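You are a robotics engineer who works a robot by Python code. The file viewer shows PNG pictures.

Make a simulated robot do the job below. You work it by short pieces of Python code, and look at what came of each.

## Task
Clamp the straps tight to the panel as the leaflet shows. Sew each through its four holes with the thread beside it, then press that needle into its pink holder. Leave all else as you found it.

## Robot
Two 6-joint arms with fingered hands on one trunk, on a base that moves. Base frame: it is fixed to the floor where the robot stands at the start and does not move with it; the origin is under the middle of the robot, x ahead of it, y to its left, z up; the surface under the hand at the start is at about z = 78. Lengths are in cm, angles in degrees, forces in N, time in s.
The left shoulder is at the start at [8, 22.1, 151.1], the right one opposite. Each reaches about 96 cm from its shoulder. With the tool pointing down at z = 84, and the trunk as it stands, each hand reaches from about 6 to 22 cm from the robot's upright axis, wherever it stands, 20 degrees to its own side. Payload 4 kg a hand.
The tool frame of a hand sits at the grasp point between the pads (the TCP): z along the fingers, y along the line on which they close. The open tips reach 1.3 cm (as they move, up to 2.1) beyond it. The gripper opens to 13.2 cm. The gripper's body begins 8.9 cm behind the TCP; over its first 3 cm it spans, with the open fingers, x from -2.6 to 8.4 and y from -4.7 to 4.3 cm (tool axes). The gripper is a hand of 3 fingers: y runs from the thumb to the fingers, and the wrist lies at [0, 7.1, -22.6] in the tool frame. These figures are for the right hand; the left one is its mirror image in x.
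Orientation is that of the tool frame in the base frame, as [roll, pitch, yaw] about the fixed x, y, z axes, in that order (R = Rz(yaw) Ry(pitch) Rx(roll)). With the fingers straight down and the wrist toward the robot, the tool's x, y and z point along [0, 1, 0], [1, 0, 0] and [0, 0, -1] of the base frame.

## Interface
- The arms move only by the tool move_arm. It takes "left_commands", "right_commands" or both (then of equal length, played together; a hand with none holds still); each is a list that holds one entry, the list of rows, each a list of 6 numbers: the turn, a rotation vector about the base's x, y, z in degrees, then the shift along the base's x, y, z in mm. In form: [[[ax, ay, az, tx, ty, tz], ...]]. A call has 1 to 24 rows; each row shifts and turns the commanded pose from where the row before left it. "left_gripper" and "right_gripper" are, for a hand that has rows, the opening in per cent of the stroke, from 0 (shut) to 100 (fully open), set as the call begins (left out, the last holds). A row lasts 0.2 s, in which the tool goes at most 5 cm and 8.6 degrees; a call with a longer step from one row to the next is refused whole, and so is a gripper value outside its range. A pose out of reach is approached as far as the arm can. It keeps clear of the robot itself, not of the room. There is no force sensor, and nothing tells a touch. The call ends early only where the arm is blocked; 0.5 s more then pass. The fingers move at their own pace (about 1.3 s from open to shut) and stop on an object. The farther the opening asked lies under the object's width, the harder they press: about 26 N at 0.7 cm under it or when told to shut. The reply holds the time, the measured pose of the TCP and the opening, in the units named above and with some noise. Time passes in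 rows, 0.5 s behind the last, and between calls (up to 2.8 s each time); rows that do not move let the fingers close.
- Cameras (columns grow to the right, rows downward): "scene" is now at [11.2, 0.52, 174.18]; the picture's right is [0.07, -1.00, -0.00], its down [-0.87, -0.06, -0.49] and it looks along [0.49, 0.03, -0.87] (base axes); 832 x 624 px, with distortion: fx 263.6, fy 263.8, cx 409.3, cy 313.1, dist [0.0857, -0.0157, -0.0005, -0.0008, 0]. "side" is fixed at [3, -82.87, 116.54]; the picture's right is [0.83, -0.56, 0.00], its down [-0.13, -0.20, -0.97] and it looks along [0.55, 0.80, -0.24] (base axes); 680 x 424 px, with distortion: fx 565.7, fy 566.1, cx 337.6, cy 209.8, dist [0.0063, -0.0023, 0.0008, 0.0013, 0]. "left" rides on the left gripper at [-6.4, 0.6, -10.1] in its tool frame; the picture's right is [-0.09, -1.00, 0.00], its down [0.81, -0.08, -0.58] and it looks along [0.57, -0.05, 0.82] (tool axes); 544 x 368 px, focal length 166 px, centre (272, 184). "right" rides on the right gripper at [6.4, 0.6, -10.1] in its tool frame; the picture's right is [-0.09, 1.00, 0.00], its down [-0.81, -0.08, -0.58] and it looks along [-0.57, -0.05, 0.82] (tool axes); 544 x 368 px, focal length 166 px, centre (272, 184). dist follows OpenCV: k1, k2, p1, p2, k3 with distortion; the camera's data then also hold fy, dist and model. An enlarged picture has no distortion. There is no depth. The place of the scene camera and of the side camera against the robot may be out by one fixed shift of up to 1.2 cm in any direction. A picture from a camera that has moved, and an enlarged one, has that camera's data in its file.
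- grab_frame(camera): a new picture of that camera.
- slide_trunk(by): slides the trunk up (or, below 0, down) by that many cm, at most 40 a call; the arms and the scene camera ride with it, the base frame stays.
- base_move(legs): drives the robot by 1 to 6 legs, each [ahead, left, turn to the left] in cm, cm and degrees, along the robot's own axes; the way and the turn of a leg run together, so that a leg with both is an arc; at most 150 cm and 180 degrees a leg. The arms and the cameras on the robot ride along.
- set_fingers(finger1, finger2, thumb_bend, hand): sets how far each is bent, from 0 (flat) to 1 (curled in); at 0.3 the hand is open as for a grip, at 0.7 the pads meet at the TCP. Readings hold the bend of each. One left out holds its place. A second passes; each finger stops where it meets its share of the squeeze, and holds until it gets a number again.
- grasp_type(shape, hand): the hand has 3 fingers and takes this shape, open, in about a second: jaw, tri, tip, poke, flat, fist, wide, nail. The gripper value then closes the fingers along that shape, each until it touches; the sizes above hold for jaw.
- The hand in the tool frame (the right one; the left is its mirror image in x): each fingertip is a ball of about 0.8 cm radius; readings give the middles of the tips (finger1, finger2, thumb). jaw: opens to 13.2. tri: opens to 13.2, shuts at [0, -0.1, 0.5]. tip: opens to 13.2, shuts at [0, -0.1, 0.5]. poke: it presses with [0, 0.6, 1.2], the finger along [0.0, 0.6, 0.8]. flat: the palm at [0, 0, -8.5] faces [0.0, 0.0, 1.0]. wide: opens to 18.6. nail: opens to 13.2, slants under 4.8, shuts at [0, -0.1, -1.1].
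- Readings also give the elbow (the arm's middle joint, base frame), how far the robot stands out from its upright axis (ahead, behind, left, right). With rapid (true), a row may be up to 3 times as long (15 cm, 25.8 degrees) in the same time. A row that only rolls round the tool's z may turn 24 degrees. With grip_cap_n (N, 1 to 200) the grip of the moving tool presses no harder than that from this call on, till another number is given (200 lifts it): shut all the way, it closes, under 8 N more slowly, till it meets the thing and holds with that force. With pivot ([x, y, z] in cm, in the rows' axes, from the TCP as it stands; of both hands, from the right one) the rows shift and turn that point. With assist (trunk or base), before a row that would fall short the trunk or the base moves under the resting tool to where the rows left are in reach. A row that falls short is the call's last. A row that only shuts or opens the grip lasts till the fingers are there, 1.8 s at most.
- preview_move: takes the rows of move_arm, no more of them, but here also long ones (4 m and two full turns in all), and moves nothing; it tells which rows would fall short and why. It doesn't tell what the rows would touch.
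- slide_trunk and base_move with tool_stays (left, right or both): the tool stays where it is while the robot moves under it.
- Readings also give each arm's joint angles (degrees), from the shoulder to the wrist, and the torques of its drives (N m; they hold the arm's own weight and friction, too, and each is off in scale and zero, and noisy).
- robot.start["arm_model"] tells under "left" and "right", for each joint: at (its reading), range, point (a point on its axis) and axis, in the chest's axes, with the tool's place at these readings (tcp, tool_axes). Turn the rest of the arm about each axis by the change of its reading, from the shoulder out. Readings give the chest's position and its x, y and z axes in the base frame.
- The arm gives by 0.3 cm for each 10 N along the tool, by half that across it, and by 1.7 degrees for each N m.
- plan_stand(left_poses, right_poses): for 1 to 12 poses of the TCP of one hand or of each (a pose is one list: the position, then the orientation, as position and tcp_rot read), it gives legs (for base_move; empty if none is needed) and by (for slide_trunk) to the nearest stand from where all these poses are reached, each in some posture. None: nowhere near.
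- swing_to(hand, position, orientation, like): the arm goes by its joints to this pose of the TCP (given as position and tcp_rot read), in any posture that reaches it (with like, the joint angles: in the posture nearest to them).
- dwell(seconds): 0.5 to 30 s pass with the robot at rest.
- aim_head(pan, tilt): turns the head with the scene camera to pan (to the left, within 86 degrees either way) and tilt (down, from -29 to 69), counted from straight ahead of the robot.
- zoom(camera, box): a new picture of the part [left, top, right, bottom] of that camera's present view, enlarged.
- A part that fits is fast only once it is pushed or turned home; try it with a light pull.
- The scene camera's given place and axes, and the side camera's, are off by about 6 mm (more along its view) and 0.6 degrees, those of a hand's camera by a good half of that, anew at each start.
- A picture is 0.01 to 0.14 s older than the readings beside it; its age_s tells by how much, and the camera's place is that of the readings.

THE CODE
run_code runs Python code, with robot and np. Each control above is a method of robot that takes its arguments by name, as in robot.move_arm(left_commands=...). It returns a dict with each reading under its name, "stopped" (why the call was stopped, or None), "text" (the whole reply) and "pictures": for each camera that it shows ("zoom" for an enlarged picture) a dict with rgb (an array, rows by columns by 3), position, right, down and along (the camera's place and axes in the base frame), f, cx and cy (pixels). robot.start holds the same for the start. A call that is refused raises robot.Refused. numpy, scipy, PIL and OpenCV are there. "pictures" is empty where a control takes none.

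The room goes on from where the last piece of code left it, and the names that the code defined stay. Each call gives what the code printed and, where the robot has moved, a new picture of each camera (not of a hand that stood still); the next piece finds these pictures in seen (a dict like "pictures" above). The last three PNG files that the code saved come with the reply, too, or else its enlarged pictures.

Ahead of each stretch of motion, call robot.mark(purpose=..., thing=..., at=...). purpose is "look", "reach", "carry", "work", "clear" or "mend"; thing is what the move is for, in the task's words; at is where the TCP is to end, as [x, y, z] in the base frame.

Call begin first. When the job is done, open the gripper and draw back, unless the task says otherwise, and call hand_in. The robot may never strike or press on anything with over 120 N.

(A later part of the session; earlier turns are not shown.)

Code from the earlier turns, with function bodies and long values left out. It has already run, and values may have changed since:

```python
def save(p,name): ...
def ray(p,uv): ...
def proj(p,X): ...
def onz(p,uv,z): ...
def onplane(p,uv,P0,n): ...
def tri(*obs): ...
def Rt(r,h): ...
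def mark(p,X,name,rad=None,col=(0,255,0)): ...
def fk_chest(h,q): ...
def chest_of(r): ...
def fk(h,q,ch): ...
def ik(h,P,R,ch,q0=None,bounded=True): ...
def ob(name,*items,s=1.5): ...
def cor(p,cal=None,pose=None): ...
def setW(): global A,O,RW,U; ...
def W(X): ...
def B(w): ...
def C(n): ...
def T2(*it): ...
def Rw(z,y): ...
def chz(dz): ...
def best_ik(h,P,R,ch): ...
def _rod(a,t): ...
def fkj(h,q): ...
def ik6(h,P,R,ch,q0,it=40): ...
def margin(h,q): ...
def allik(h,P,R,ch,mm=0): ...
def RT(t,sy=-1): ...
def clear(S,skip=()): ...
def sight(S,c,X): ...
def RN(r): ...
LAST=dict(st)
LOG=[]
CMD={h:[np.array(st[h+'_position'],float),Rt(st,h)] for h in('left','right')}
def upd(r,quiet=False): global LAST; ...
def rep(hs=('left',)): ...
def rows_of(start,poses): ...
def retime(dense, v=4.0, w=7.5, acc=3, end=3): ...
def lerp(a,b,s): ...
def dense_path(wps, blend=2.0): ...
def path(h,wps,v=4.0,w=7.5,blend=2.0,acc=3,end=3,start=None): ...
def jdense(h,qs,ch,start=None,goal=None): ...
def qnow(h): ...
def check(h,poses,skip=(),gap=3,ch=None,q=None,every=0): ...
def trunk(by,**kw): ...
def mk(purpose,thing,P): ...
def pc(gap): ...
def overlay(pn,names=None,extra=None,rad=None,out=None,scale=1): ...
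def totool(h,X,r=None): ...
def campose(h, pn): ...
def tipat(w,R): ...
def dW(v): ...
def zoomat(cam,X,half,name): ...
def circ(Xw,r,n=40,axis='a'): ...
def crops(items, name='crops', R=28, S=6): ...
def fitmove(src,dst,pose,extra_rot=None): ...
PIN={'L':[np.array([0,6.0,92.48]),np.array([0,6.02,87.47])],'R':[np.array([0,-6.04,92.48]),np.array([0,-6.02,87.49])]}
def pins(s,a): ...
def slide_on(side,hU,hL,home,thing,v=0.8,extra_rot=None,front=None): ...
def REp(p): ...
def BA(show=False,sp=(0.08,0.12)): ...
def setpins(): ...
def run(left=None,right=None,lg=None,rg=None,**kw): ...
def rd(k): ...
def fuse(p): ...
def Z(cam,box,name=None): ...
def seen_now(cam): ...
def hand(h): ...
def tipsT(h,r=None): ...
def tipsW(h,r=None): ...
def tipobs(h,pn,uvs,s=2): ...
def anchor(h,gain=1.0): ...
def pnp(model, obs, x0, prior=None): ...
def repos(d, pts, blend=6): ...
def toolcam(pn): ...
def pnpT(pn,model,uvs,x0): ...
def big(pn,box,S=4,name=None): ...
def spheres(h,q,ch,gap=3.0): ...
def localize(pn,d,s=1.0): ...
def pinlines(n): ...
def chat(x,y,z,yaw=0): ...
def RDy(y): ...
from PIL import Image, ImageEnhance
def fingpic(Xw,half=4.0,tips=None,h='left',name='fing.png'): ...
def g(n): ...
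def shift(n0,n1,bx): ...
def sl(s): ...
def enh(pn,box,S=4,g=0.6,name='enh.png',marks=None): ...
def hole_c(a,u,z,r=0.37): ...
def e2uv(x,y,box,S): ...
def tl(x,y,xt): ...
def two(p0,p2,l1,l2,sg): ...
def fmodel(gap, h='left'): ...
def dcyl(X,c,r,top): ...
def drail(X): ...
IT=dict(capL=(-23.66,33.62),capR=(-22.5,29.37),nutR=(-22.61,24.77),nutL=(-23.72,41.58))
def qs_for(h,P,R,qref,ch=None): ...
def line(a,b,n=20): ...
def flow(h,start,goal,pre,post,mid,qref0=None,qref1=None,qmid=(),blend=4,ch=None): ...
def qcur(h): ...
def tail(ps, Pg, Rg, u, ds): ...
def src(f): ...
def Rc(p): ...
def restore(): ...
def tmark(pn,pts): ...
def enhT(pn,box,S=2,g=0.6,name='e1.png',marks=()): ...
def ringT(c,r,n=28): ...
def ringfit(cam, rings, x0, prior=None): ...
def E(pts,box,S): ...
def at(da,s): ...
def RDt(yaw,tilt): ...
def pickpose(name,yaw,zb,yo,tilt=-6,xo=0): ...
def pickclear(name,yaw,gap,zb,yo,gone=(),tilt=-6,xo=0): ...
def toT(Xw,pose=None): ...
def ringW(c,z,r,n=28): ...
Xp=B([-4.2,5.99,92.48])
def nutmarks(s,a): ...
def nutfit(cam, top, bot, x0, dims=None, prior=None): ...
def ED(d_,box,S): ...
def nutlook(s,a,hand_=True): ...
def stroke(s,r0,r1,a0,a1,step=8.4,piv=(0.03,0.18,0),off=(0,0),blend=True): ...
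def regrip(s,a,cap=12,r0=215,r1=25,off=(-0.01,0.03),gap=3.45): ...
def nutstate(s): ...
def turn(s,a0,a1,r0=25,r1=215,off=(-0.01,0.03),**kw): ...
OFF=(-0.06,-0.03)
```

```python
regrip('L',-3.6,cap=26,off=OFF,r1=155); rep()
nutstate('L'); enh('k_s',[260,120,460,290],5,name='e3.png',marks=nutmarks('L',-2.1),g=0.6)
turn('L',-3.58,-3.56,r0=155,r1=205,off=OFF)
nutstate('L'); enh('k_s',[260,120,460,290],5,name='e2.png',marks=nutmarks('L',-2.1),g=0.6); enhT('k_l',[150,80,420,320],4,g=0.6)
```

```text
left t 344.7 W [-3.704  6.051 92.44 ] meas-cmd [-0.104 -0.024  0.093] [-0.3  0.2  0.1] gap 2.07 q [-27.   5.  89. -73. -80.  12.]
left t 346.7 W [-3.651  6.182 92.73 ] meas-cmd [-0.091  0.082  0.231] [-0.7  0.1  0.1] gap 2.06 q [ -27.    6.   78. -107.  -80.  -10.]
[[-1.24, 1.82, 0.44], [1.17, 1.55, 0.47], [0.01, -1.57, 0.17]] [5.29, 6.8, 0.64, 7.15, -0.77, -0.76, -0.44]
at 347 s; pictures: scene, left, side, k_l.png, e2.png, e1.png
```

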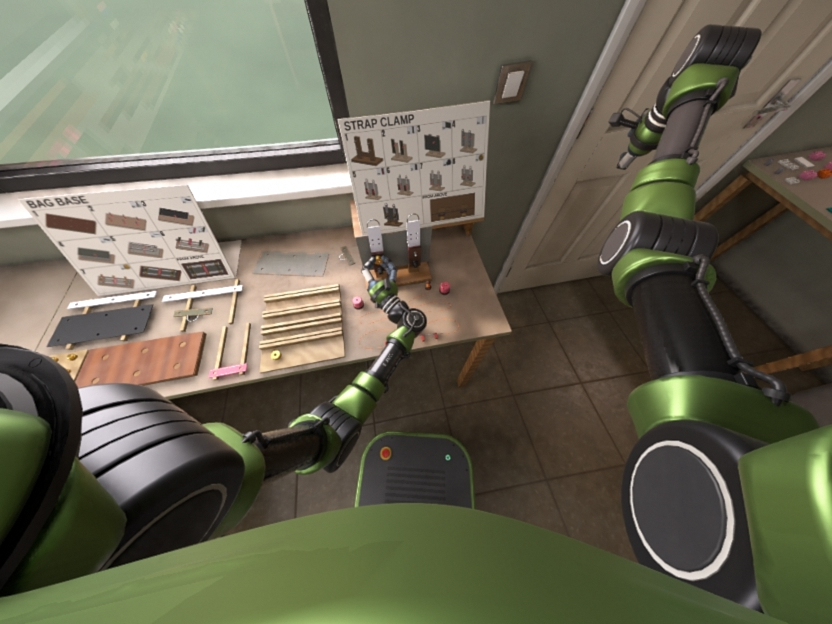

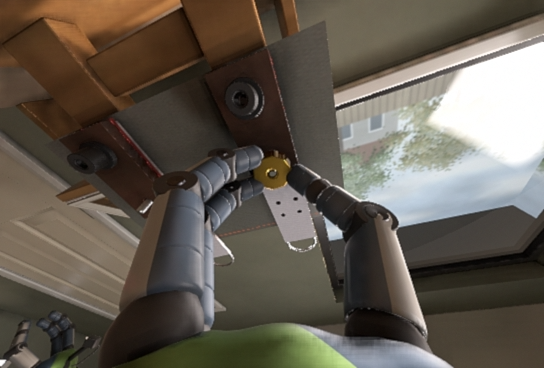

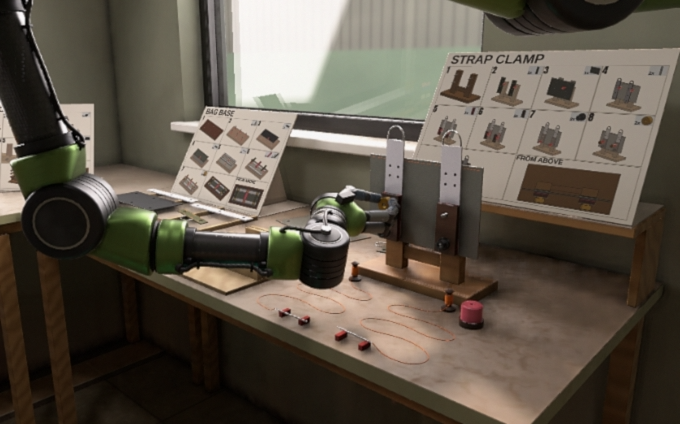

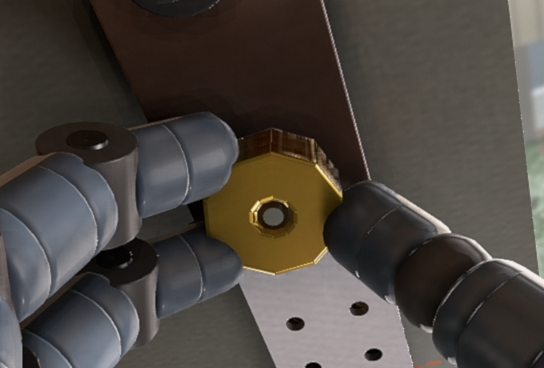

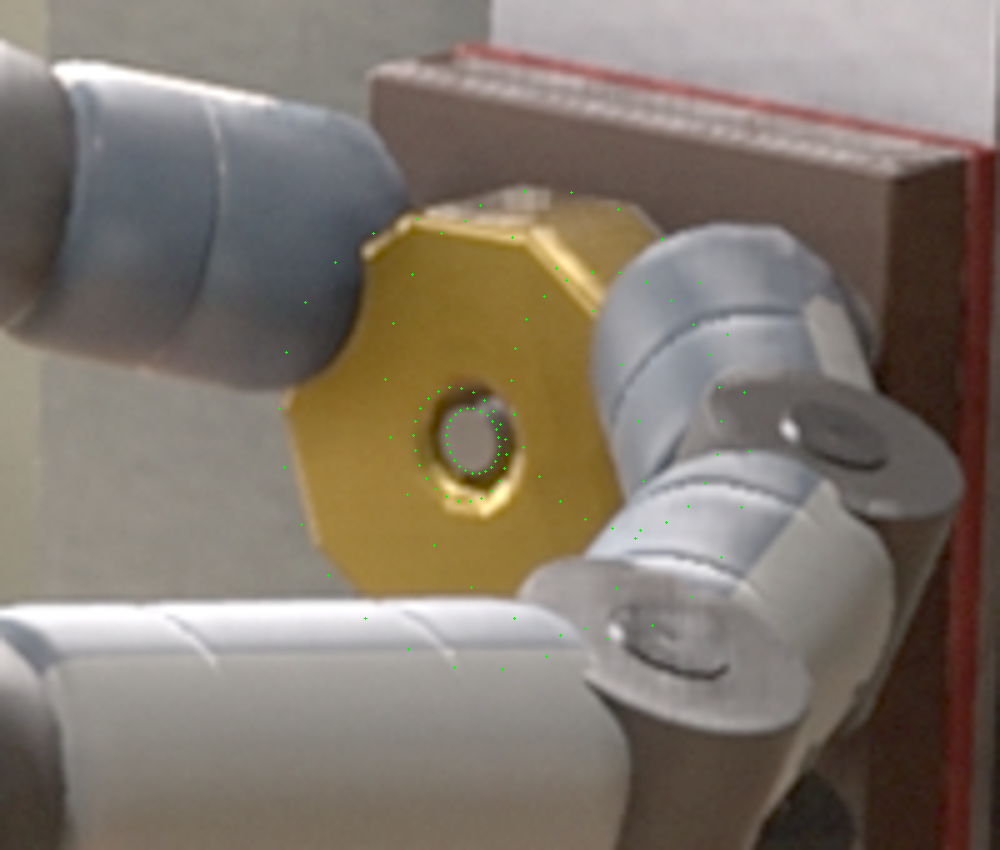

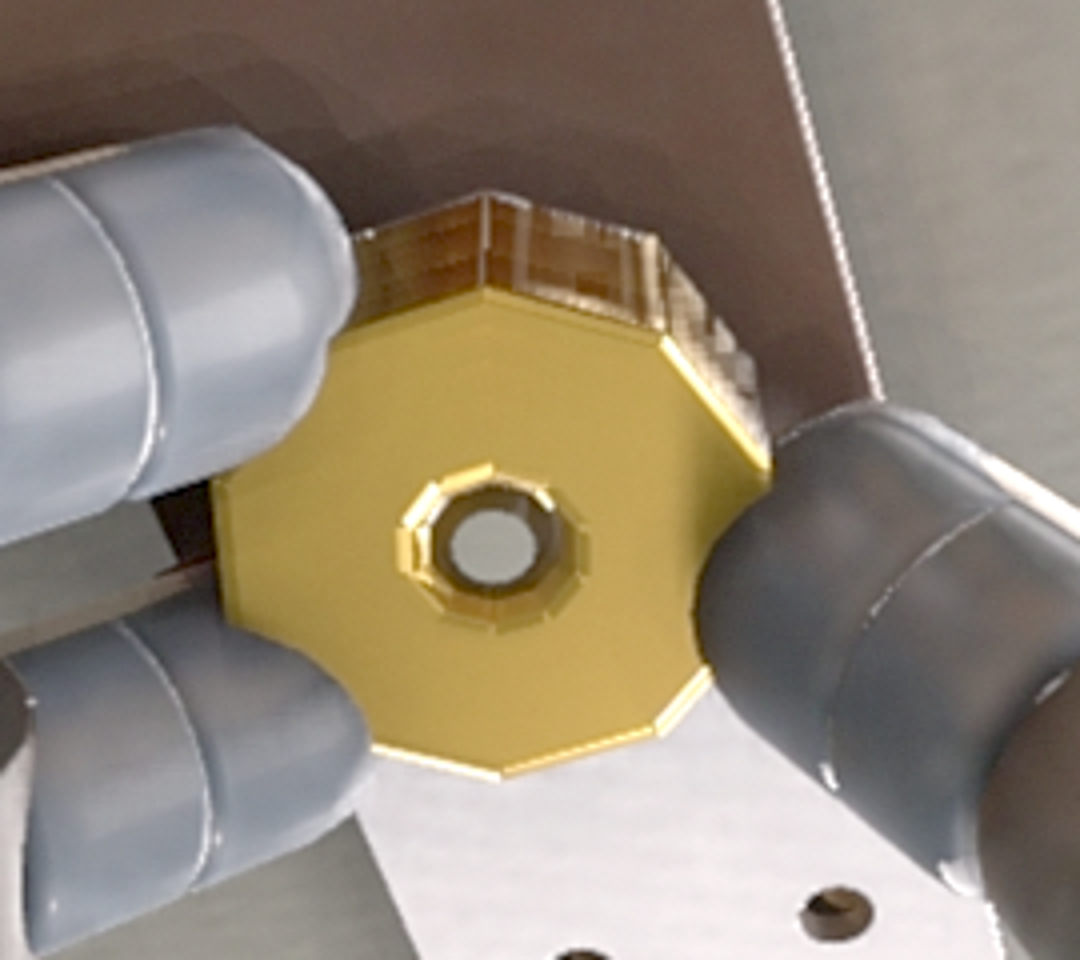

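```python
a_=Image.open('e3.png').crop((250,170,680,620)).resize((860,900),Image.BICUBIC); b_=Image.open('e2.png').crop((250,170,680,620)).resize((860,900),Image.BICUBIC)
o=Image.new('RGB',(1720,900)); o.paste(a_,(0,0)); o.paste(b_,(860,0)); o.save('cmp.png')
for r in LOG[-16:]: print(r['t'],r['left_joint torques'],r['left_finger_gap'])
```

```text
292.7 [6.18, 8.92, 0.7, 8.72, -1.11, -0.6, -0.16] 2.06
297.8 [4.48, 6.55, 0.8, 9.09, -0.14, 0.79, -0.3] 3.54
299.2 [3.88, 5.75, 0.78, 9.11, -0.16, 0.88, -0.21] 2.18
304.9 [4.6, 9.57, 0.74, 8.57, -1.09, -0.34, 0.08] 2.13
309.8 [4.15, 7.35, 0.7, 9.06, -0.19, 0.93, -0.27] 3.52
311.2 [4.37, 6.08, 0.68, 9.32, -0.17, 0.92, -0.23] 2.1
316.6 [6.26, 9.69, 0.62, 9.07, -1.54, -1.48, 0.07] 2.11
320.9 [4.59, 6.49, 0.95, 9.11, -0.17, 0.79, -0.29] 3.36
322.3 [4.07, 5.9, 0.58, 8.97, -0.18, 0.85, -0.16] 2.06
328.4 [6.05, 10.83, 0.64, 9.94, -1.51, -0.98, 0.1] 1.95
333.4 [5.24, 6.21, 0.6, 9.46, -0.11, 0.78, -0.3] 3.51
335.3 [3.5, 4.74, 0.63, 8.92, -0.08, 0.48, -0.17] 2.15
340.7 [7.94, 8.14, 0.81, 8.54, -1.09, -1.62, -0.27] 2.03
343.5 [4.41, 9.57, 0.53, 8.72, -1.1, 0.15, 0.07] 3.45
344.7 [3.91, 8.5, 0.81, 8.74, -1.13, 0.09, 0.09] 2.07
346.7 [5.29, 6.8, 0.64, 7.15, -0.77, -0.76, -0.44] 2.06
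at 347 s; pictures: cmp.png
```

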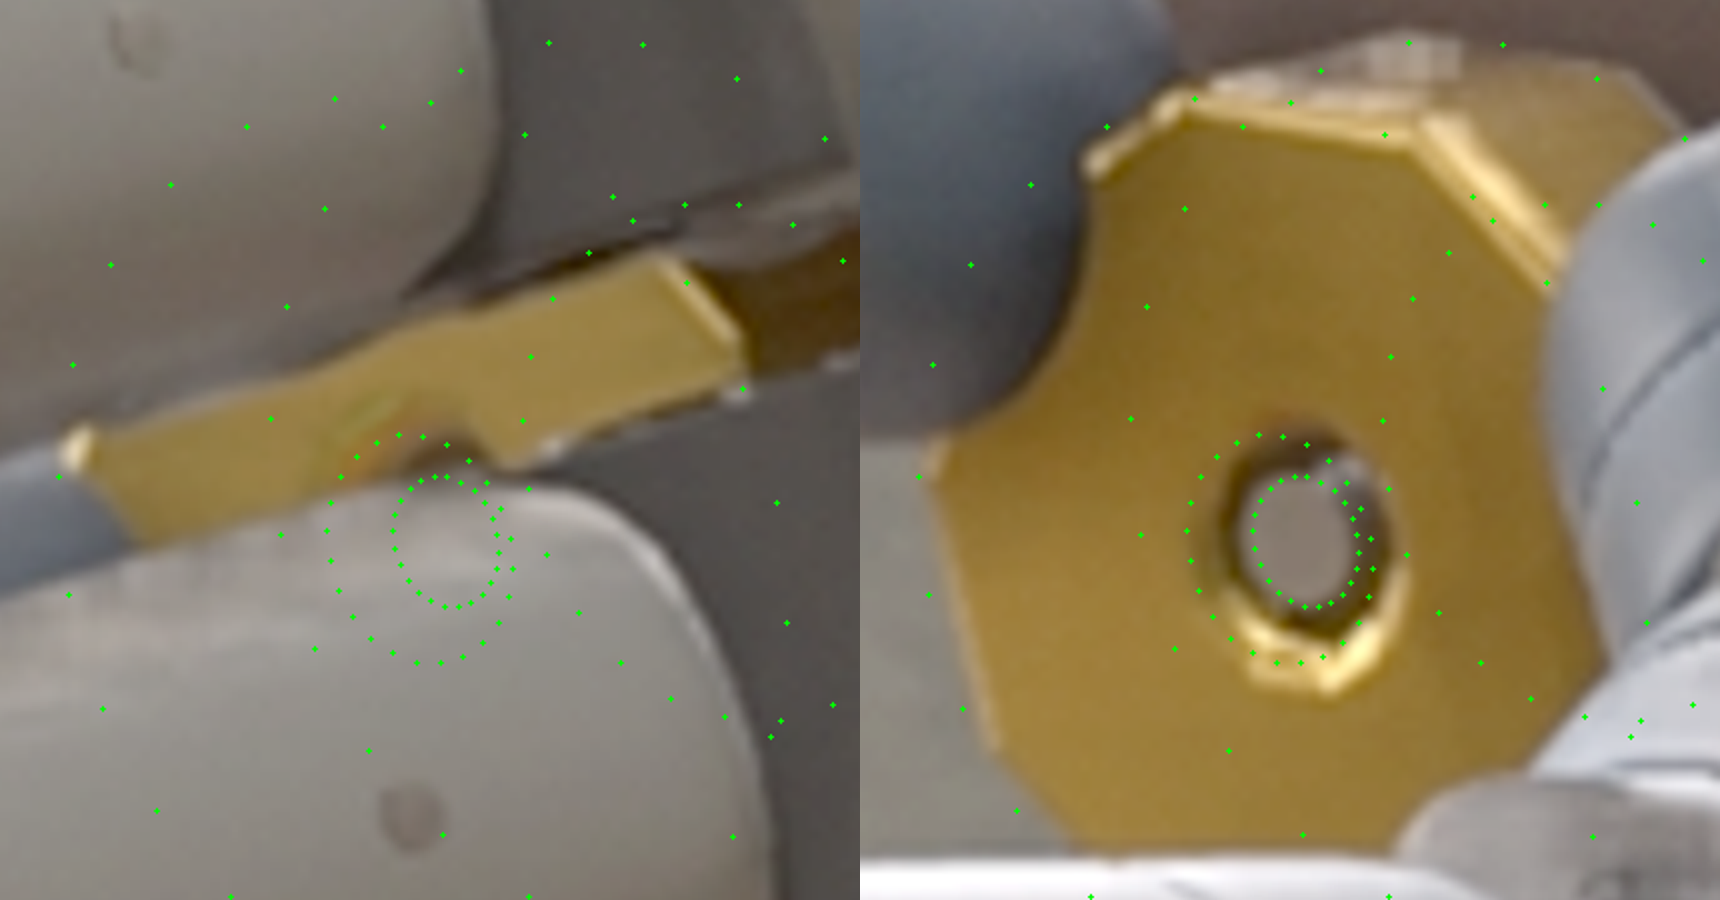

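```python
Image.open('e2.png').save('e3.png')
turn('L',-3.56,-3.54,r0=205,r1=220,off=OFF)
nutstate('L'); enh('k_s',[260,120,460,290],5,name='e2.png',marks=nutmarks('L',-2.1),g=0.6); enhT('k_l',[150,80,420,320],4,g=0.6)
def cmp2():
    a_=Image.open('e3.png').crop((250,170,680,620)).resize((860,900),Image.BICUBIC); b_=Image.open('e2.png').crop((250,170,680,620)).resize((860,900),Image.BICUBIC)
    o=Image.new('RGB',(1720,900)); o.paste(a_,(0,0)); o.paste(b_,(860,0)); o.save('cmp.png')
cmp2()
```

```text
left t 347.7 W [-3.723  5.973 92.81 ] meas-cmd [-0.183 -0.108  0.267] [-0.7 -0.3  0.4] gap 2.06 q [ -26.    6.   75. -117.  -78.  -17.]
[[-1.24, 1.82, 0.44], [1.17, 1.55, 0.47], [0.01, -1.57, 0.17]] [5.93, 6.85, 0.77, 6.42, -0.56, -0.6, -0.54]
at 348 s; pictures: scene, left, side, e2.png, e1.png, cmp.png
```

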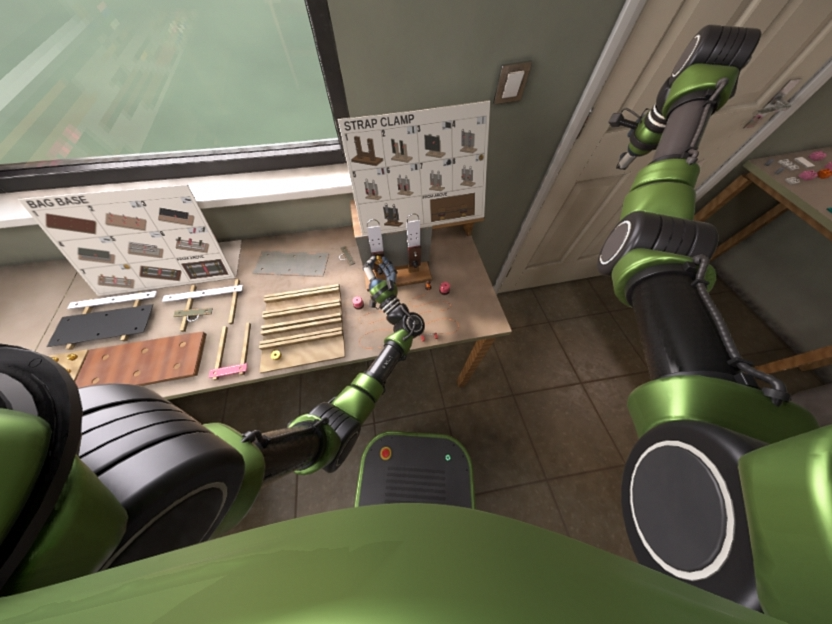

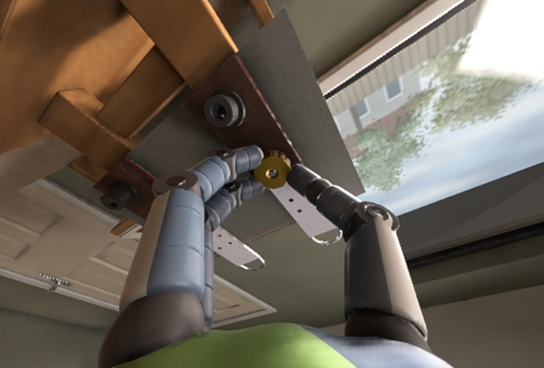

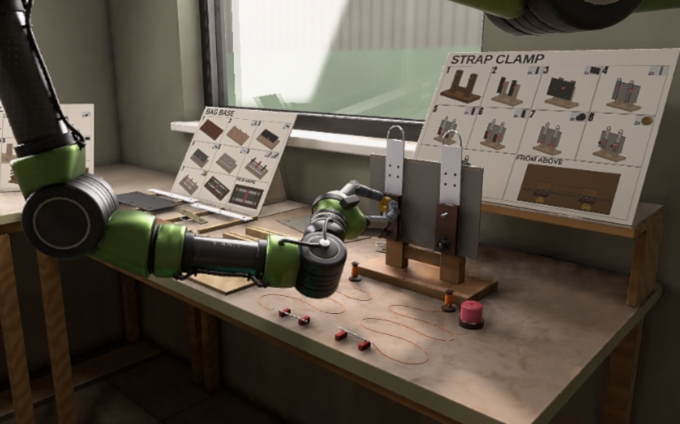

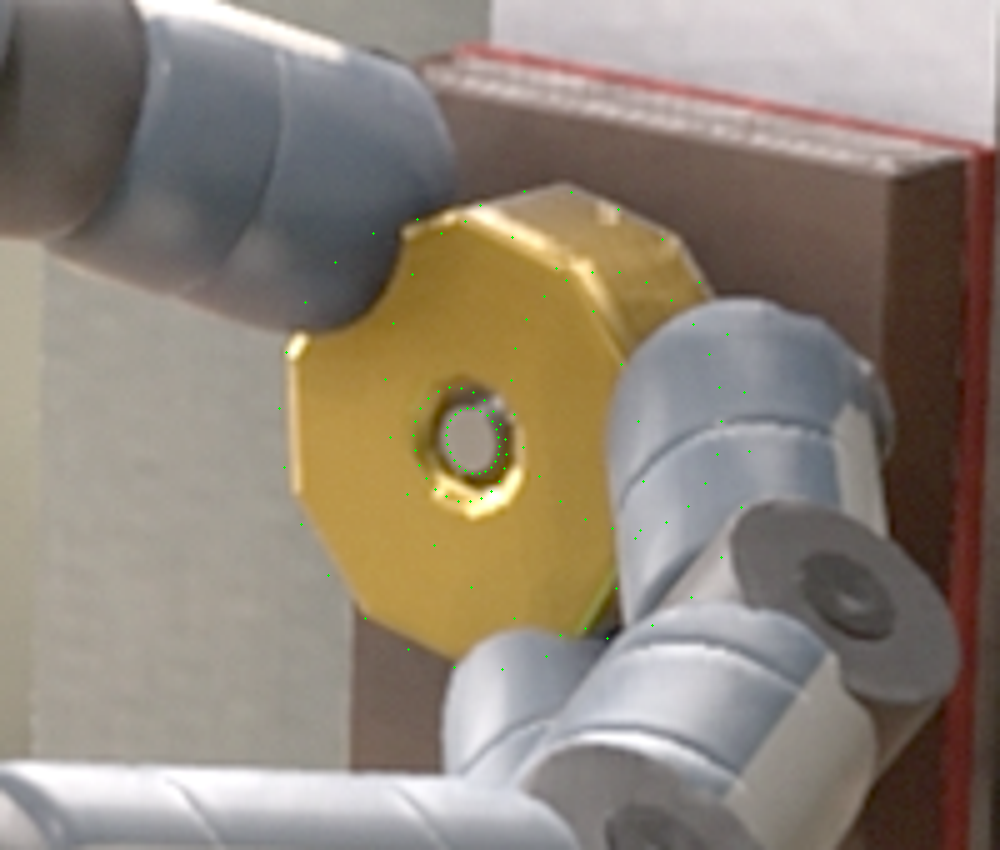

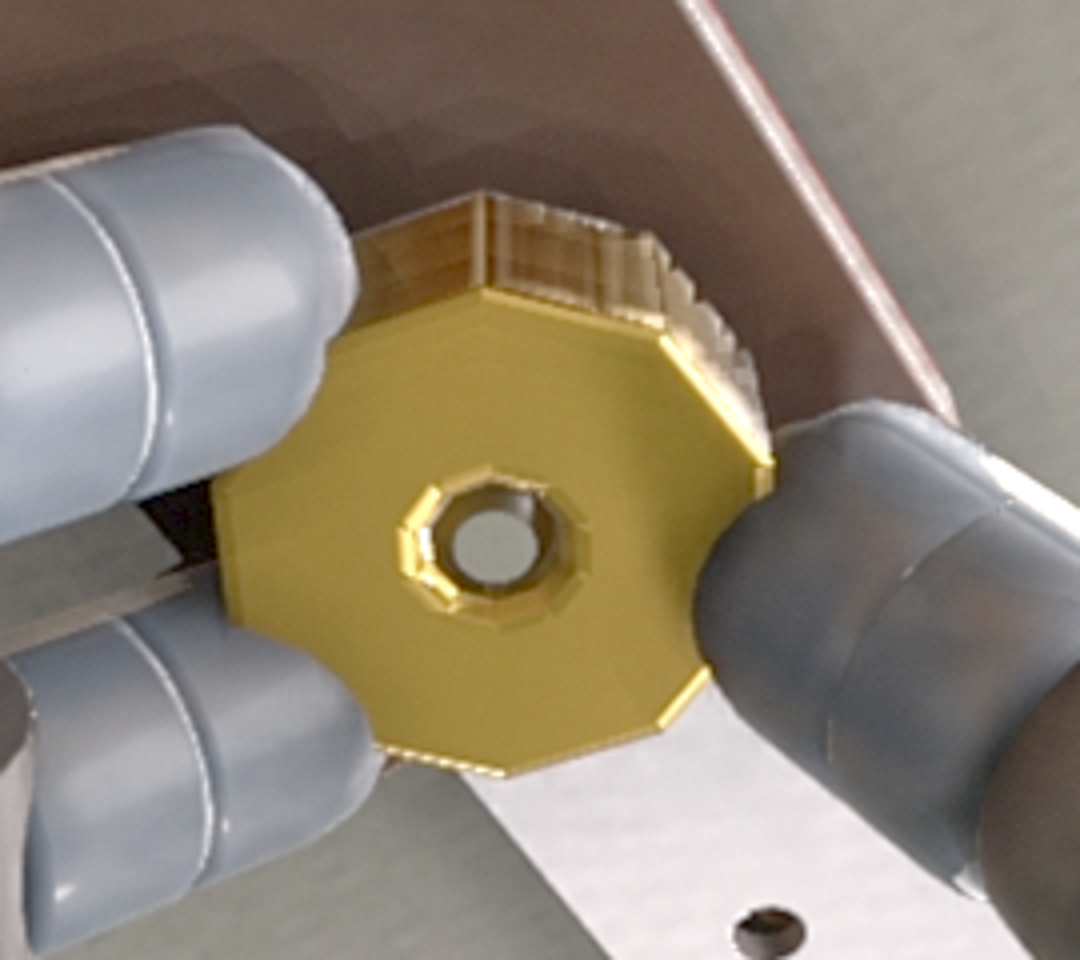

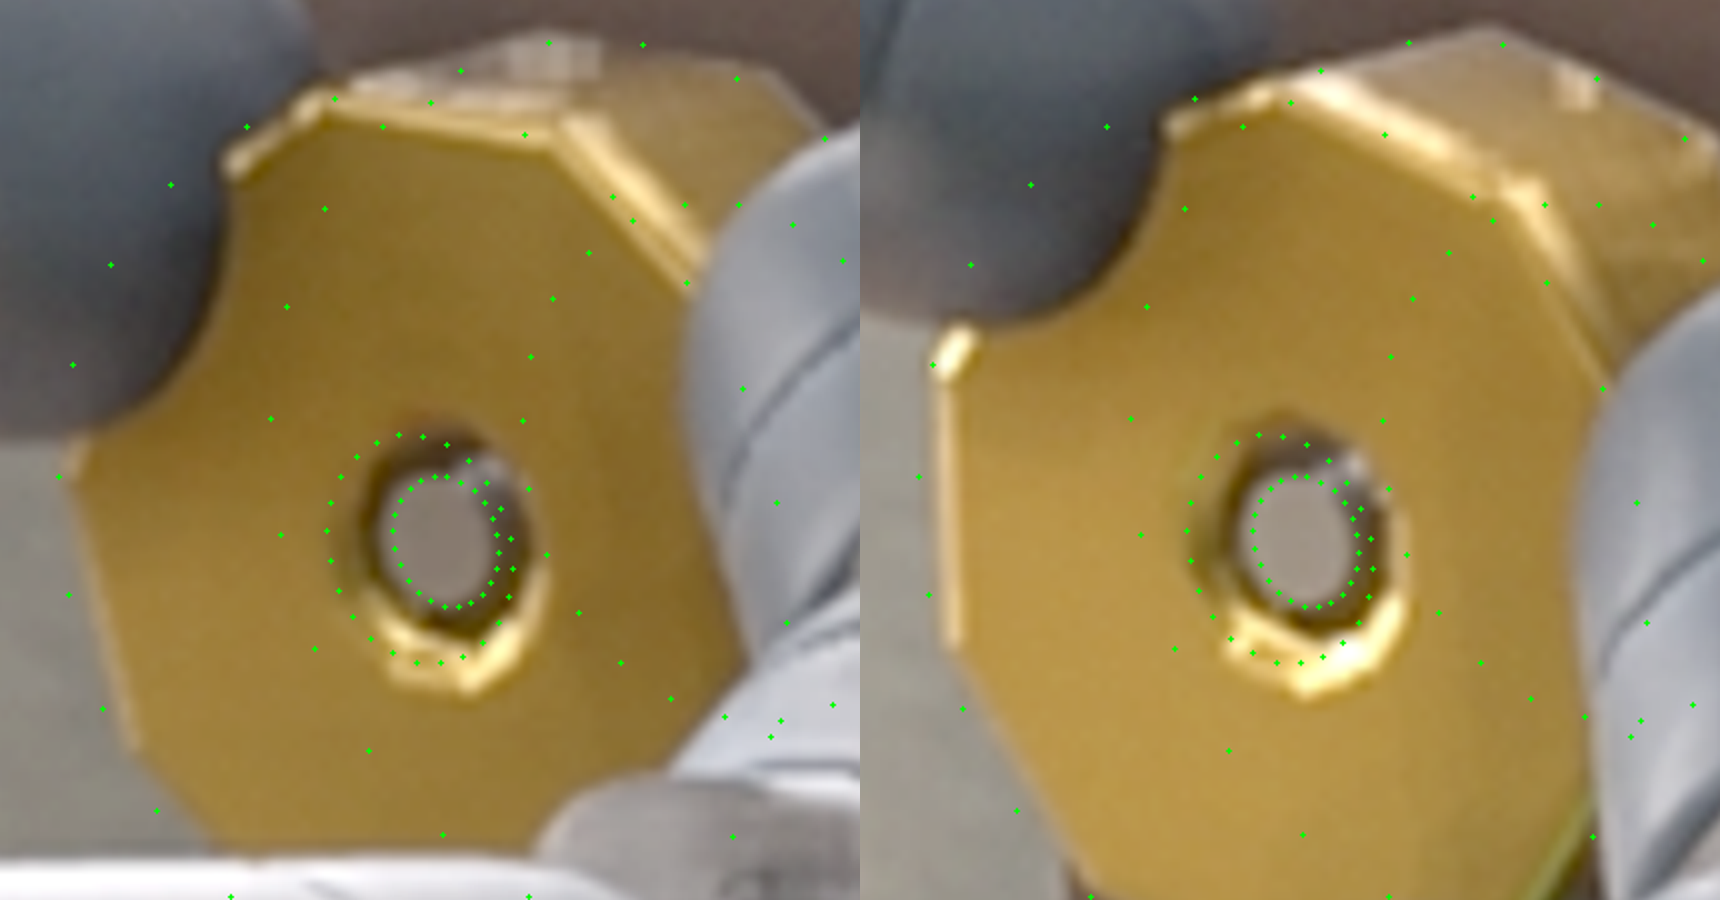

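```python
P0,R0=CMD['left']; P0=P0.copy(); R0=R0.copy()
IT['nutL']=(-23.7,41.6)
Pk,Rk=pickpose('nutL',-112,79.8,0.12,tilt=0)
print(pickclear('nutL',-112,3.6,79.8,0.12,('capL','capR','nutR'),tilt=0))
for yaw,qr in ((-112,[20,-6,113,-30,-92,-120]),(112,[30,-6,113,30,-92,120])):
    Pk,Rk=pickpose('nutL',yaw,79.8,0.12,tilt=0)
    d=flow('left',(P0,R0),(Pk,Rk),-A*2.8,np.array([0,0,2.5]),[B([-13,14,93]),B([-21,35,88.5])],qref1=qr)
    ps=retime(d,v=4.0,w=7.8,acc=4,end=4); print(yaw); check('left',ps,gap=3.5)
    Ri=RN(25); Pi=B([-3.52-0.8,PIN['R'][0][1],PIN['R'][0][2]])-Ri@np.array([0.05,0.16,1.5])
    qk=qs_for('left',Pk,Rk,qr)
    d=flow('left',(Pk,Rk),(Pi,Ri),np.array([0,0,2.5]),-A*2.0,[B([-21,33,88.5]),B([-15,2,93])],qref0=qk,qref1=[-27,5,89,-8,-20,78])
    ps2=retime(d,v=4.0,w=7.8,acc=4,end=4); check('left',ps2,gap=2,q=qk)
```

```text
{'rail': 0.98, 'board': 0.09, 'nutL': 0.53}
-112
left 19 rows; ikerr 0.0 joint margin (np.float64(12.1), 10, array([ -17.,   -2.,  112.,  -78., -103.,  -85.])) max step 9 end q [  29.   -7.  114.  -31.  -82. -129.] 
   clear [(-0.8, 'nuts', 'tip', 18), (-0.3, 'redL', 'tip', 0), (0.6, 'rack', 'tip', 18), (0.9, 'table', 'tip', 18)]
left 32 rows; ikerr 0.0 joint margin (np.float64(13.5), 8, array([ 19., -24., 134., -23., -68., -79.])) max step 11 end q [-28.   3.  91. -12. -20.  83.] 
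   clear [(-0.4, 'nuts', 'tip', 0), (1.0, 'redR', 'tip', 31), (1.1, 'rack', 'tip', 0), (1.4, 'sR', 'tip', 31)]
112
left 34 rows; ikerr 0.0 joint margin (np.float64(-8.6), 19, array([ -12.,    4.,  109.,  -29., -124.,   61.])) max step 6 end q [  47.    1.  106.   42. -110.   92.] 
   clear [(-0.8, 'nuts', 'tip', 33), (-0.3, 'redL', 'tip', 0), (0.6, 'rack', 'tip', 33), (0.9, 'table', 'tip', 33)]
left 19 rows; ikerr 0.0 joint margin (np.float64(1.8), 1, array([  47.,    2.,  110.,   43., -113.,   96.])) max step 10 end q [-28.   3.  91. -12. -20.  83.] 
   clear [(-0.4, 'nuts', 'tip', 0), (1.0, 'redR', 'tip', 18), (1.1, 'rack', 'tip', 0), (1.4, 'sR', 'tip', 18)]
at 348 s; pictures: none, as the robot has not moved
```

```python
Pk,Rk=pickpose('nutL',-112,79.85,0.12,tilt=0)
d=flow('left',(P0,R0),(Pk,Rk),-A*2.8,np.array([0,0,2.5]),[B([-13,14,93]),B([-21,35,88.5])],qref1=[20,-6,113,-30,-92,-120])
ps=retime(d,v=4.0,w=7.5,acc=4,end=4)
ps=[(P0,R0),(P0-A*0.15,R0)]+tail(ps,Pk,Rk,[0,0,1],(2.9,1.9,1.1,0.45,0.1,0))
check('left',ps,gap=3.5)
mk('reach','brass nut',Pk)
run(left=ps,lg=pc(3.6),grip_cap_n=12)
rep(); print(LAST['left_fingertips'])
Z('left',[202,100,342,240],'k_l'); zoomat('side',B([-2,6,92]),7,'k_s')
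enhT('k_l',[0,0,544,368],2,marks=[toT(ringW(IT['nutL'],80.28,1.38)),ringT((0,0.12,0.07),0.35)])
```

```text
left 24 rows; ikerr 0.0 joint margin (np.float64(12.0), 12, array([ -17.,   -2.,  112.,  -78., -103.,  -85.])) max step 9 end q [  29.   -7.  114.  -31.  -82. -129.] 
   clear [(-0.8, 'nuts', 'tip', 21), (-0.8, 'redL', 'tip', 0), (0.6, 'pan', 'tip', 0), (0.6, 'rack', 'tip', 22)]
left t 353.7 W [-23.825  41.994  80.48 ] meas-cmd [-0.17   0.282  0.16 ] [ 0.4 -0.1  0.5] gap 3.63 q [  29.   -8.  115.  -32.  -82. -129.]
[[-1.2, 2.68, 0.5], [1.21, 2.66, 0.5], [0.01, -2.73, 0.35]]
at 354 s; pictures: scene, left, side, k_l.png, k_s.png, e1.png
```

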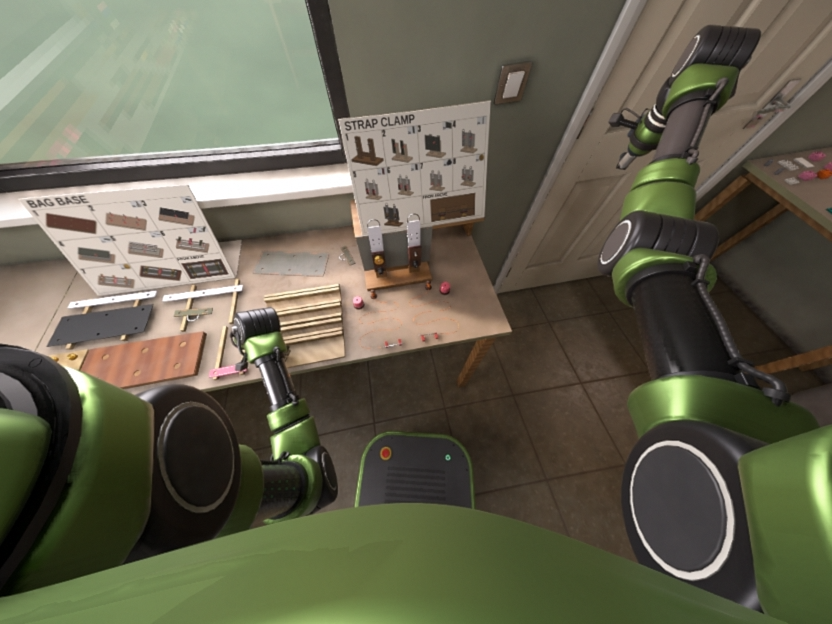

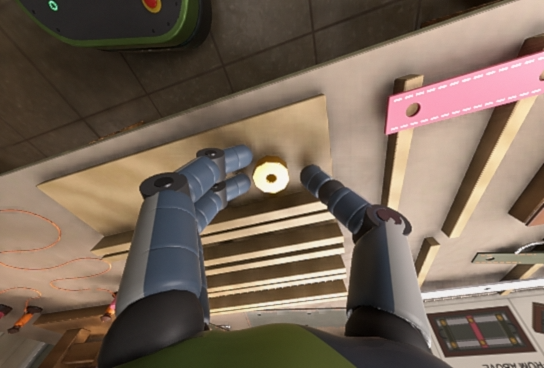

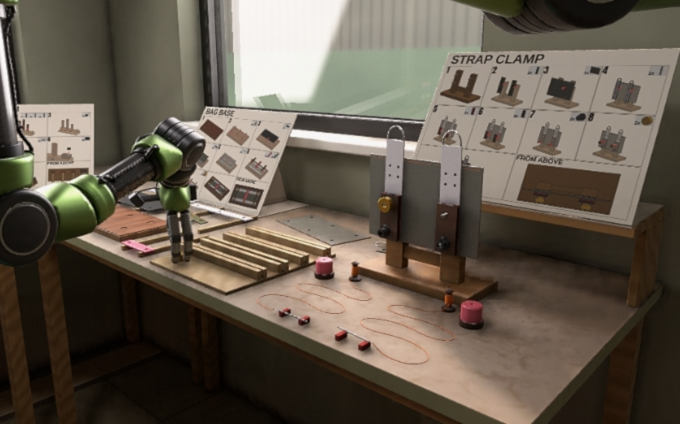

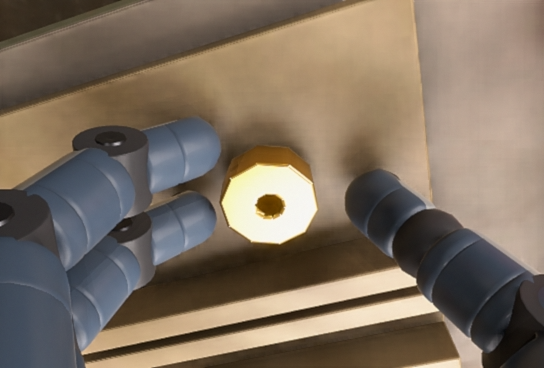

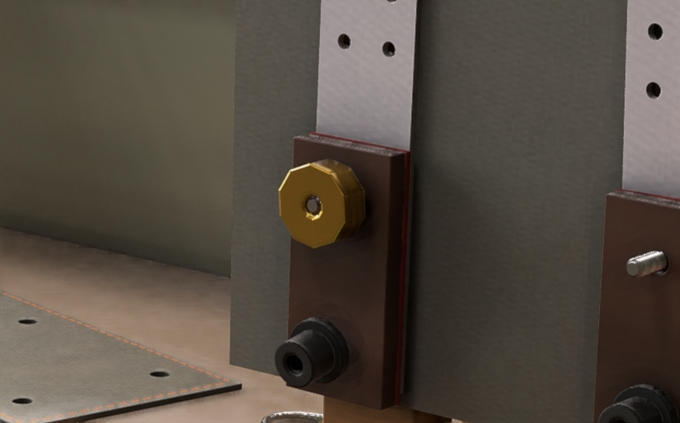

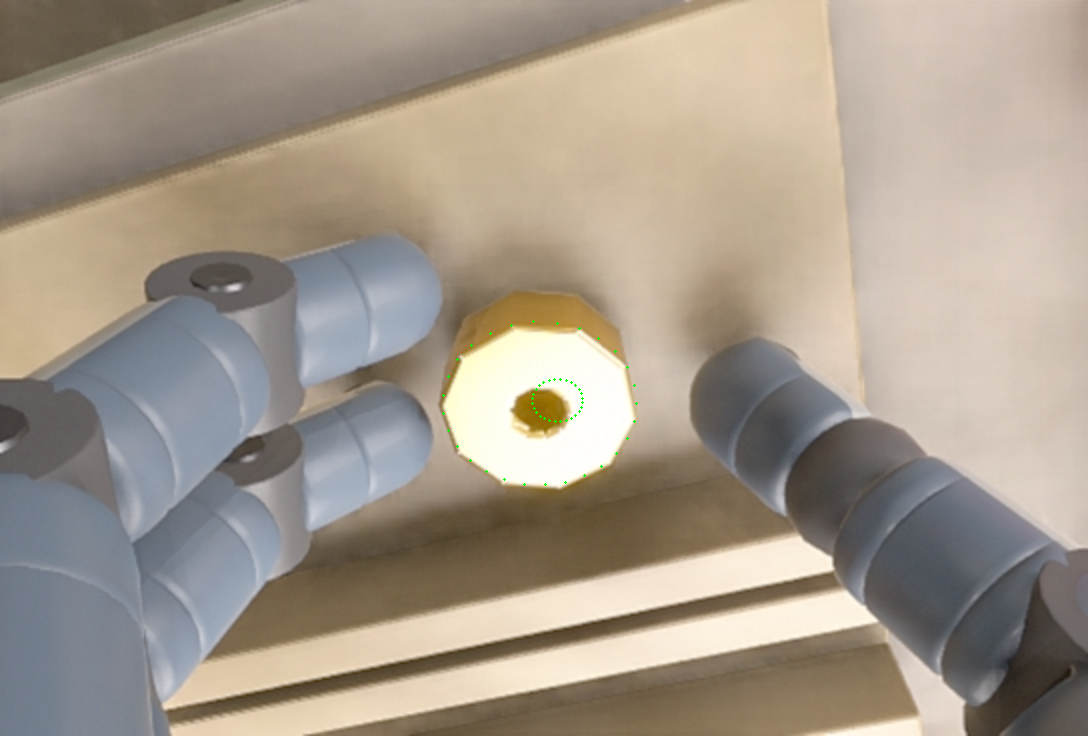

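```python
Pm,Rm=hand('left')
CMD['left']=[CMD['left'][0]+0.85*(Pm-CMD['left'][0]),lerp(tuple(CMD['left']),(Pm,Rm),0.7)[1]]
run(left=[(Pk,Rk)]*3,lg=0)
rep(); print(LAST['left_fingertips'])
assert 1.7<LAST['left_finger_gap']<2.3
Z('left',[222,115,322,215],'k_l'); enhT('k_l',[150,80,420,320],4,g=1.0,name='e0.png',marks=[ringT((0,0.12,0.0),0.35),ringT((0,0.12,0.0),1.38),ringT((0,0.12,1.05),1.38)])
nT=np.array([0.05,0.15,1.52])
Ri=RN(28); Pi=B([-3.52-0.8,PIN['R'][0][1],PIN['R'][0][2]])-Ri@nT
d=flow('left',(Pk,Rk),(Pi,Ri),np.array([0,0,2.5]),-A*2.0,[B([-21,33,88.5]),B([-15,2,93])],qref1=[-27,5,89,-8,-20,78])
ps=retime(d,v=4.0,w=7.8,acc=4,end=4); ps=tail(ps,Pi,Ri,-A,(1.2,0.5,0.12,0))
check('left',ps,gap=2)
mk('carry','brass nut',Pi)
run(left=ps)
rep(); print(LAST['left_fingertips'])
Pm,Rm=hand('left'); print('face by measured pose',W(Pm+Rm@nT))
Xp=B([-4.2,PIN['R'][0][1],92.48])
zoomat('side',Xp,4.5,'k_s'); zoomat('scene',Xp,4.5,'k_h'); Z('left',[222,115,322,215],'k_l')
enh('k_s',[240,130,440,300],5,name='e2.png',marks=nutmarks('R',-4.32),g=0.6)
enh('k_h',[340,240,490,390],6,name='e3.png',marks=nutmarks('R',-4.32),g=0.6)
enhT('k_l',[150,80,420,320],4,g=0.6,marks=[ringT((0.02,0.14,0.02),0.35),ringT((0.02,0.14,0.02),1.38),ringT((0.02,0.14,1.07),1.38)])
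```

```text
left t 354.8 W [-23.553  41.721  80.42 ] meas-cmd [0.102 0.01  0.1  ] [-0.  -0.1  0. ] gap 2.13 q [  28.   -8.  115.  -31.  -82. -129.]
[[-1.25, 1.77, 0.56], [1.16, 1.85, 0.45], [0.0, -1.94, 0.39]]
left 33 rows; ikerr 0.0 joint margin (np.float64(13.6), 8, array([ 18., -24., 133., -23., -69., -78.])) max step 11 end q [-28.   3.  92. -13. -23.  81.] 
   clear [(-0.3, 'nuts', 'tip', 0), (1.0, 'redR', 'tip', 32), (1.2, 'rack', 'tip', 0), (1.3, 'sR', 'tip', 32)]
Traceback (most recent call last):
  File "code182", line 13, in <module>
    run(left=ps)
    ~~~^^^^^^^^^
  File "code60", line 11, in run
    if 'fall short' in pv['text']: raise RuntimeError('preview: '+pv['text'])
                                   ^^^^^^^^^^^^^^^^^^^^^^^^^^^^^^^^^^^^^^^^^^
RuntimeError: preview: left hand would fall short: row 9, 10, 11, 12, 13, 14, 15, 16 (row 9: the arm would meet the robot's body; short by 1.4 cm and 5.0 degrees; another posture of the arm reaches the last pose; with assist the robot looks for a place from which the rows are in reach)
left fingertips at the last pose, as now bent (base frame): [[50.3, -1.2, 91.9], [50.5, 0.7, 93.3], [50.4, 1.8, 89.4]]
at 355 s; pictures: scene, left, side, k_l.png, e0.png
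```

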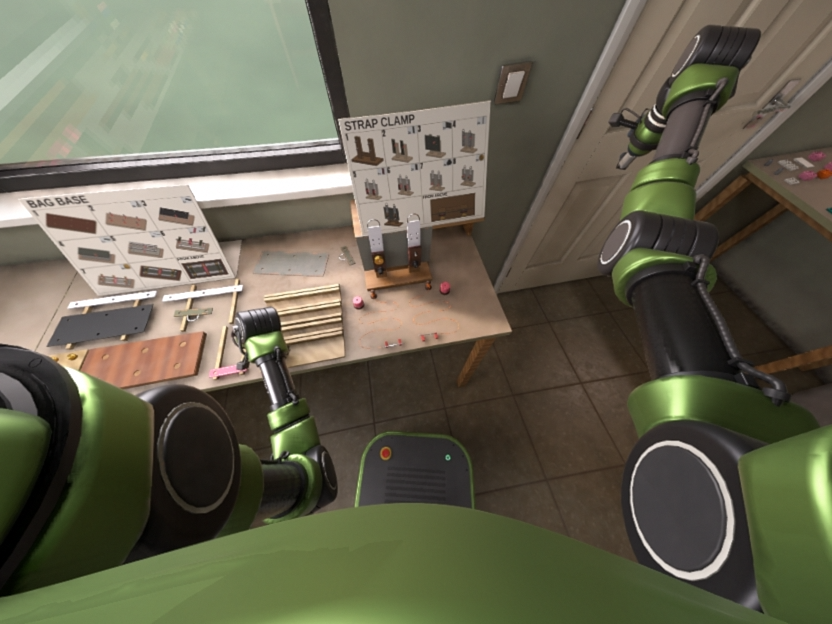

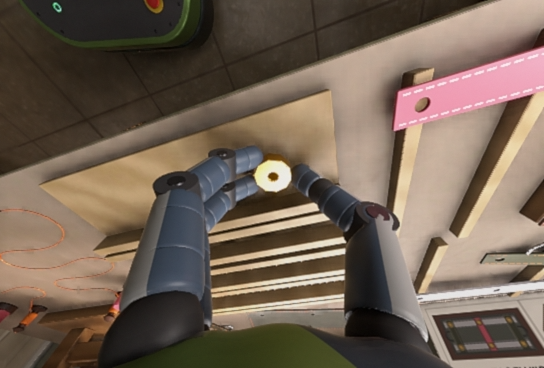

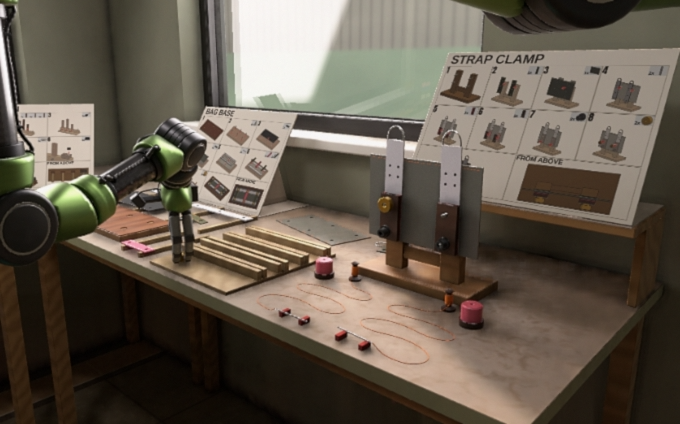

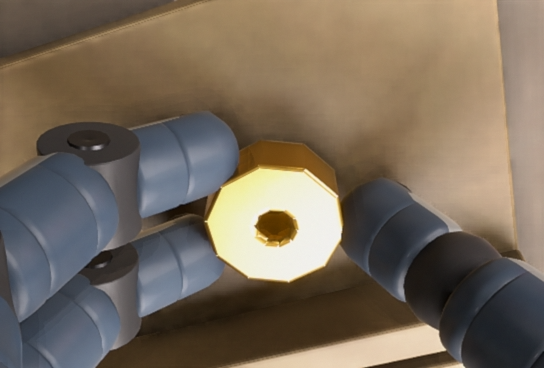

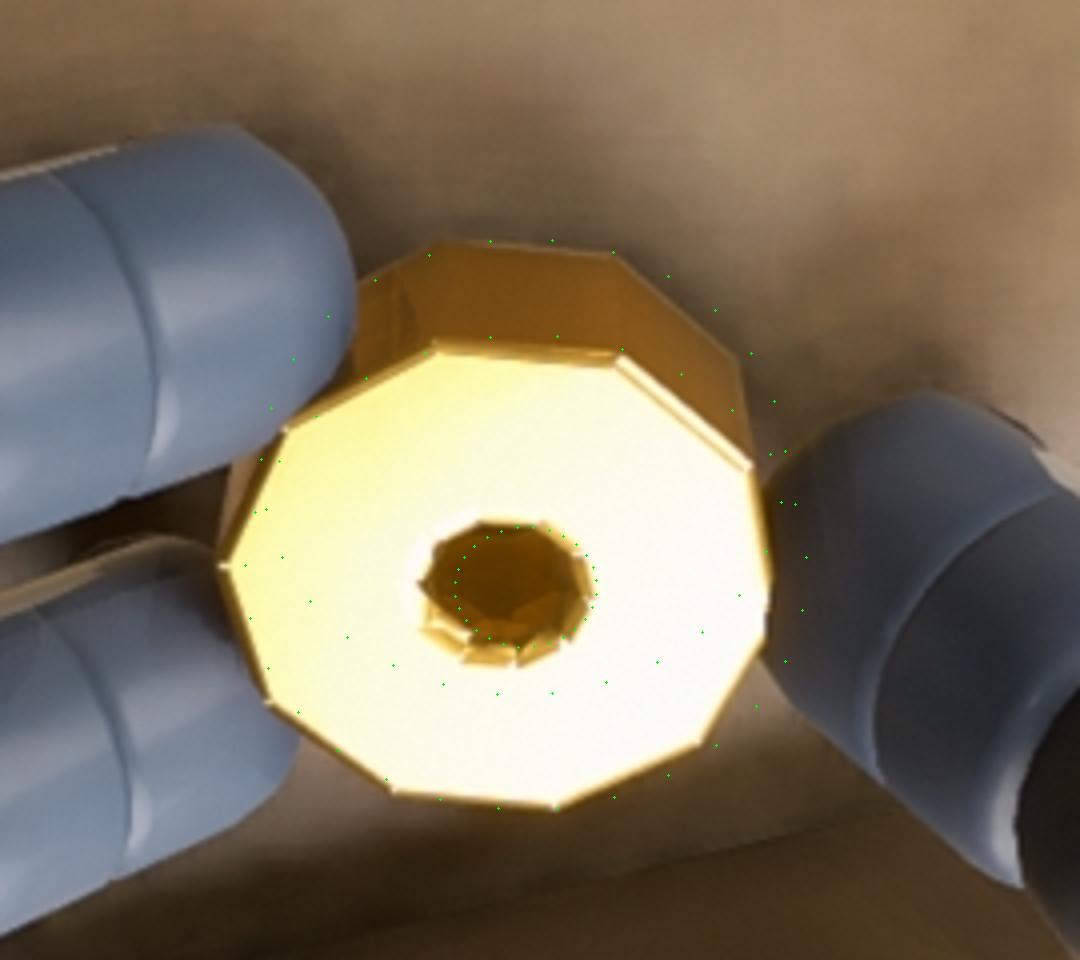

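```python
d=flow('left',(Pk,Rk),(Pi,Ri),np.array([0,0,2.5]),-A*2.0,[B([-15,33,88.5]),B([-10.5,14,92]),B([-10.5,0,93])],qref1=[-27,5,89,-8,-20,78])
ps=retime(d,v=4.0,w=7.8,acc=4,end=4); ps=tail(ps,Pi,Ri,-A,(1.2,0.5,0.12,0))
check('left',ps,gap=2,every=3)
mk('carry','brass nut',Pi)
run(left=ps)
rep(); print(LAST['left_fingertips'])
Pm,Rm=hand('left'); print('face by measured pose',W(Pm+Rm@nT))
Xp=B([-4.2,PIN['R'][0][1],92.48])
zoomat('side',Xp,4.5,'k_s'); zoomat('scene',Xp,4.5,'k_h'); Z('left',[222,115,322,215],'k_l')
enh('k_s',[240,130,440,300],5,name='e2.png',marks=nutmarks('R',-4.32),g=0.6)
enh('k_h',[340,240,490,390],6,name='e3.png',marks=nutmarks('R',-4.32),g=0.6)
enhT('k_l',[150,80,420,320],4,g=0.6,marks=[ringT((0.02,0.14,0.02),0.35),ringT((0.02,0.14,0.02),1.38),ringT((0.02,0.14,1.07),1.38)])
```

```text
0 [-23.7  41.7  81.3] [  28.   -6.  115.  -31.  -84. -130.] [(-0.3, 'nuts', 'tip'), (1.2, 'rack', 'tip')]
   3 [-21.3  39.3  85.3] [  27.   -8.  123.  -28.  -83. -120.] [(3.2, 'rack', 'tip'), (3.4, 'nuts', 'tip')]
   6 [-17.   35.   87.5] [ 25. -12. 126. -23. -75. -98.] [(5.1, 'rack', 'tip'), (6.2, 'nuts', 'tip')]
   9 [-14.2  29.6  89.1] [ 20. -16. 126. -19. -65. -74.] [(6.7, 'rack', 'tip'), (8.3, 'nuts', 'cam')]
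   12 [-12.8  23.6  90.2] [ 12. -20. 123. -18. -54. -47.] [(6.3, 'nuts', 'cam'), (6.7, 'rack', 'finger')]
   15 [-11.4  17.8  91.3] [  2. -20. 117. -20. -46. -17.] [(5.5, 'rack', 'finger'), (6.7, 'holdL', 'tip')]
   18 [-10.6  12.   92.1] [ -9. -17. 111. -24. -39.  13.] [(4.9, 'holdL', 'finger'), (6.7, 'redL', 'tip')]
   21 [-10.5   6.2  92.6] [-19. -13. 106. -28. -34.  43.] [(5.4, 'redL', 'tip'), (7.3, 'pan', 'tip')]
   24 [-10.3   0.6  92.9] [-27.  -8. 101. -29. -31.  68.] [(5.7, 'redL', 'tip'), (6.3, 'redR', 'tip')]
   27 [-9.  -4.8 92.6] [-31.  -2.  96. -24. -26.  85.] [(4.1, 'sR', 'tip'), (4.2, 'redR', 'tip')]
   30 [-6.3 -6.2 92.5] [-29.   3.  92. -14. -23.  83.] [(1.5, 'redR', 'tip'), (1.7, 'sR', 'tip')]
left 33 rows; ikerr 0.0 joint margin (np.float64(21.0), 8, array([ 22., -15., 126., -20., -69., -82.])) max step 10 end q [-28.   3.  92. -13. -23.  81.] 
   clear [(-0.3, 'nuts', 'tip', 0), (1.0, 'redR', 'tip', 32), (1.2, 'rack', 'tip', 0), (1.3, 'sR', 'tip', 32)]
left t 363.3 W [-5.729 -6.395 92.46 ] meas-cmd [ 0.111 -0.2   -0.01 ] [-0.1 -0.2 -0.2] gap 2.1 q [-28.   3.  92. -13. -23.  81.]
[[-1.19, 1.63, 0.45], [1.17, 1.76, 0.49], [-0.07, -1.8, 0.3]]
face by measured pose [-4.235 -6.199 92.441]
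at 363 s; pictures: scene, left, side, e2.png, e3.png, e1.png
```

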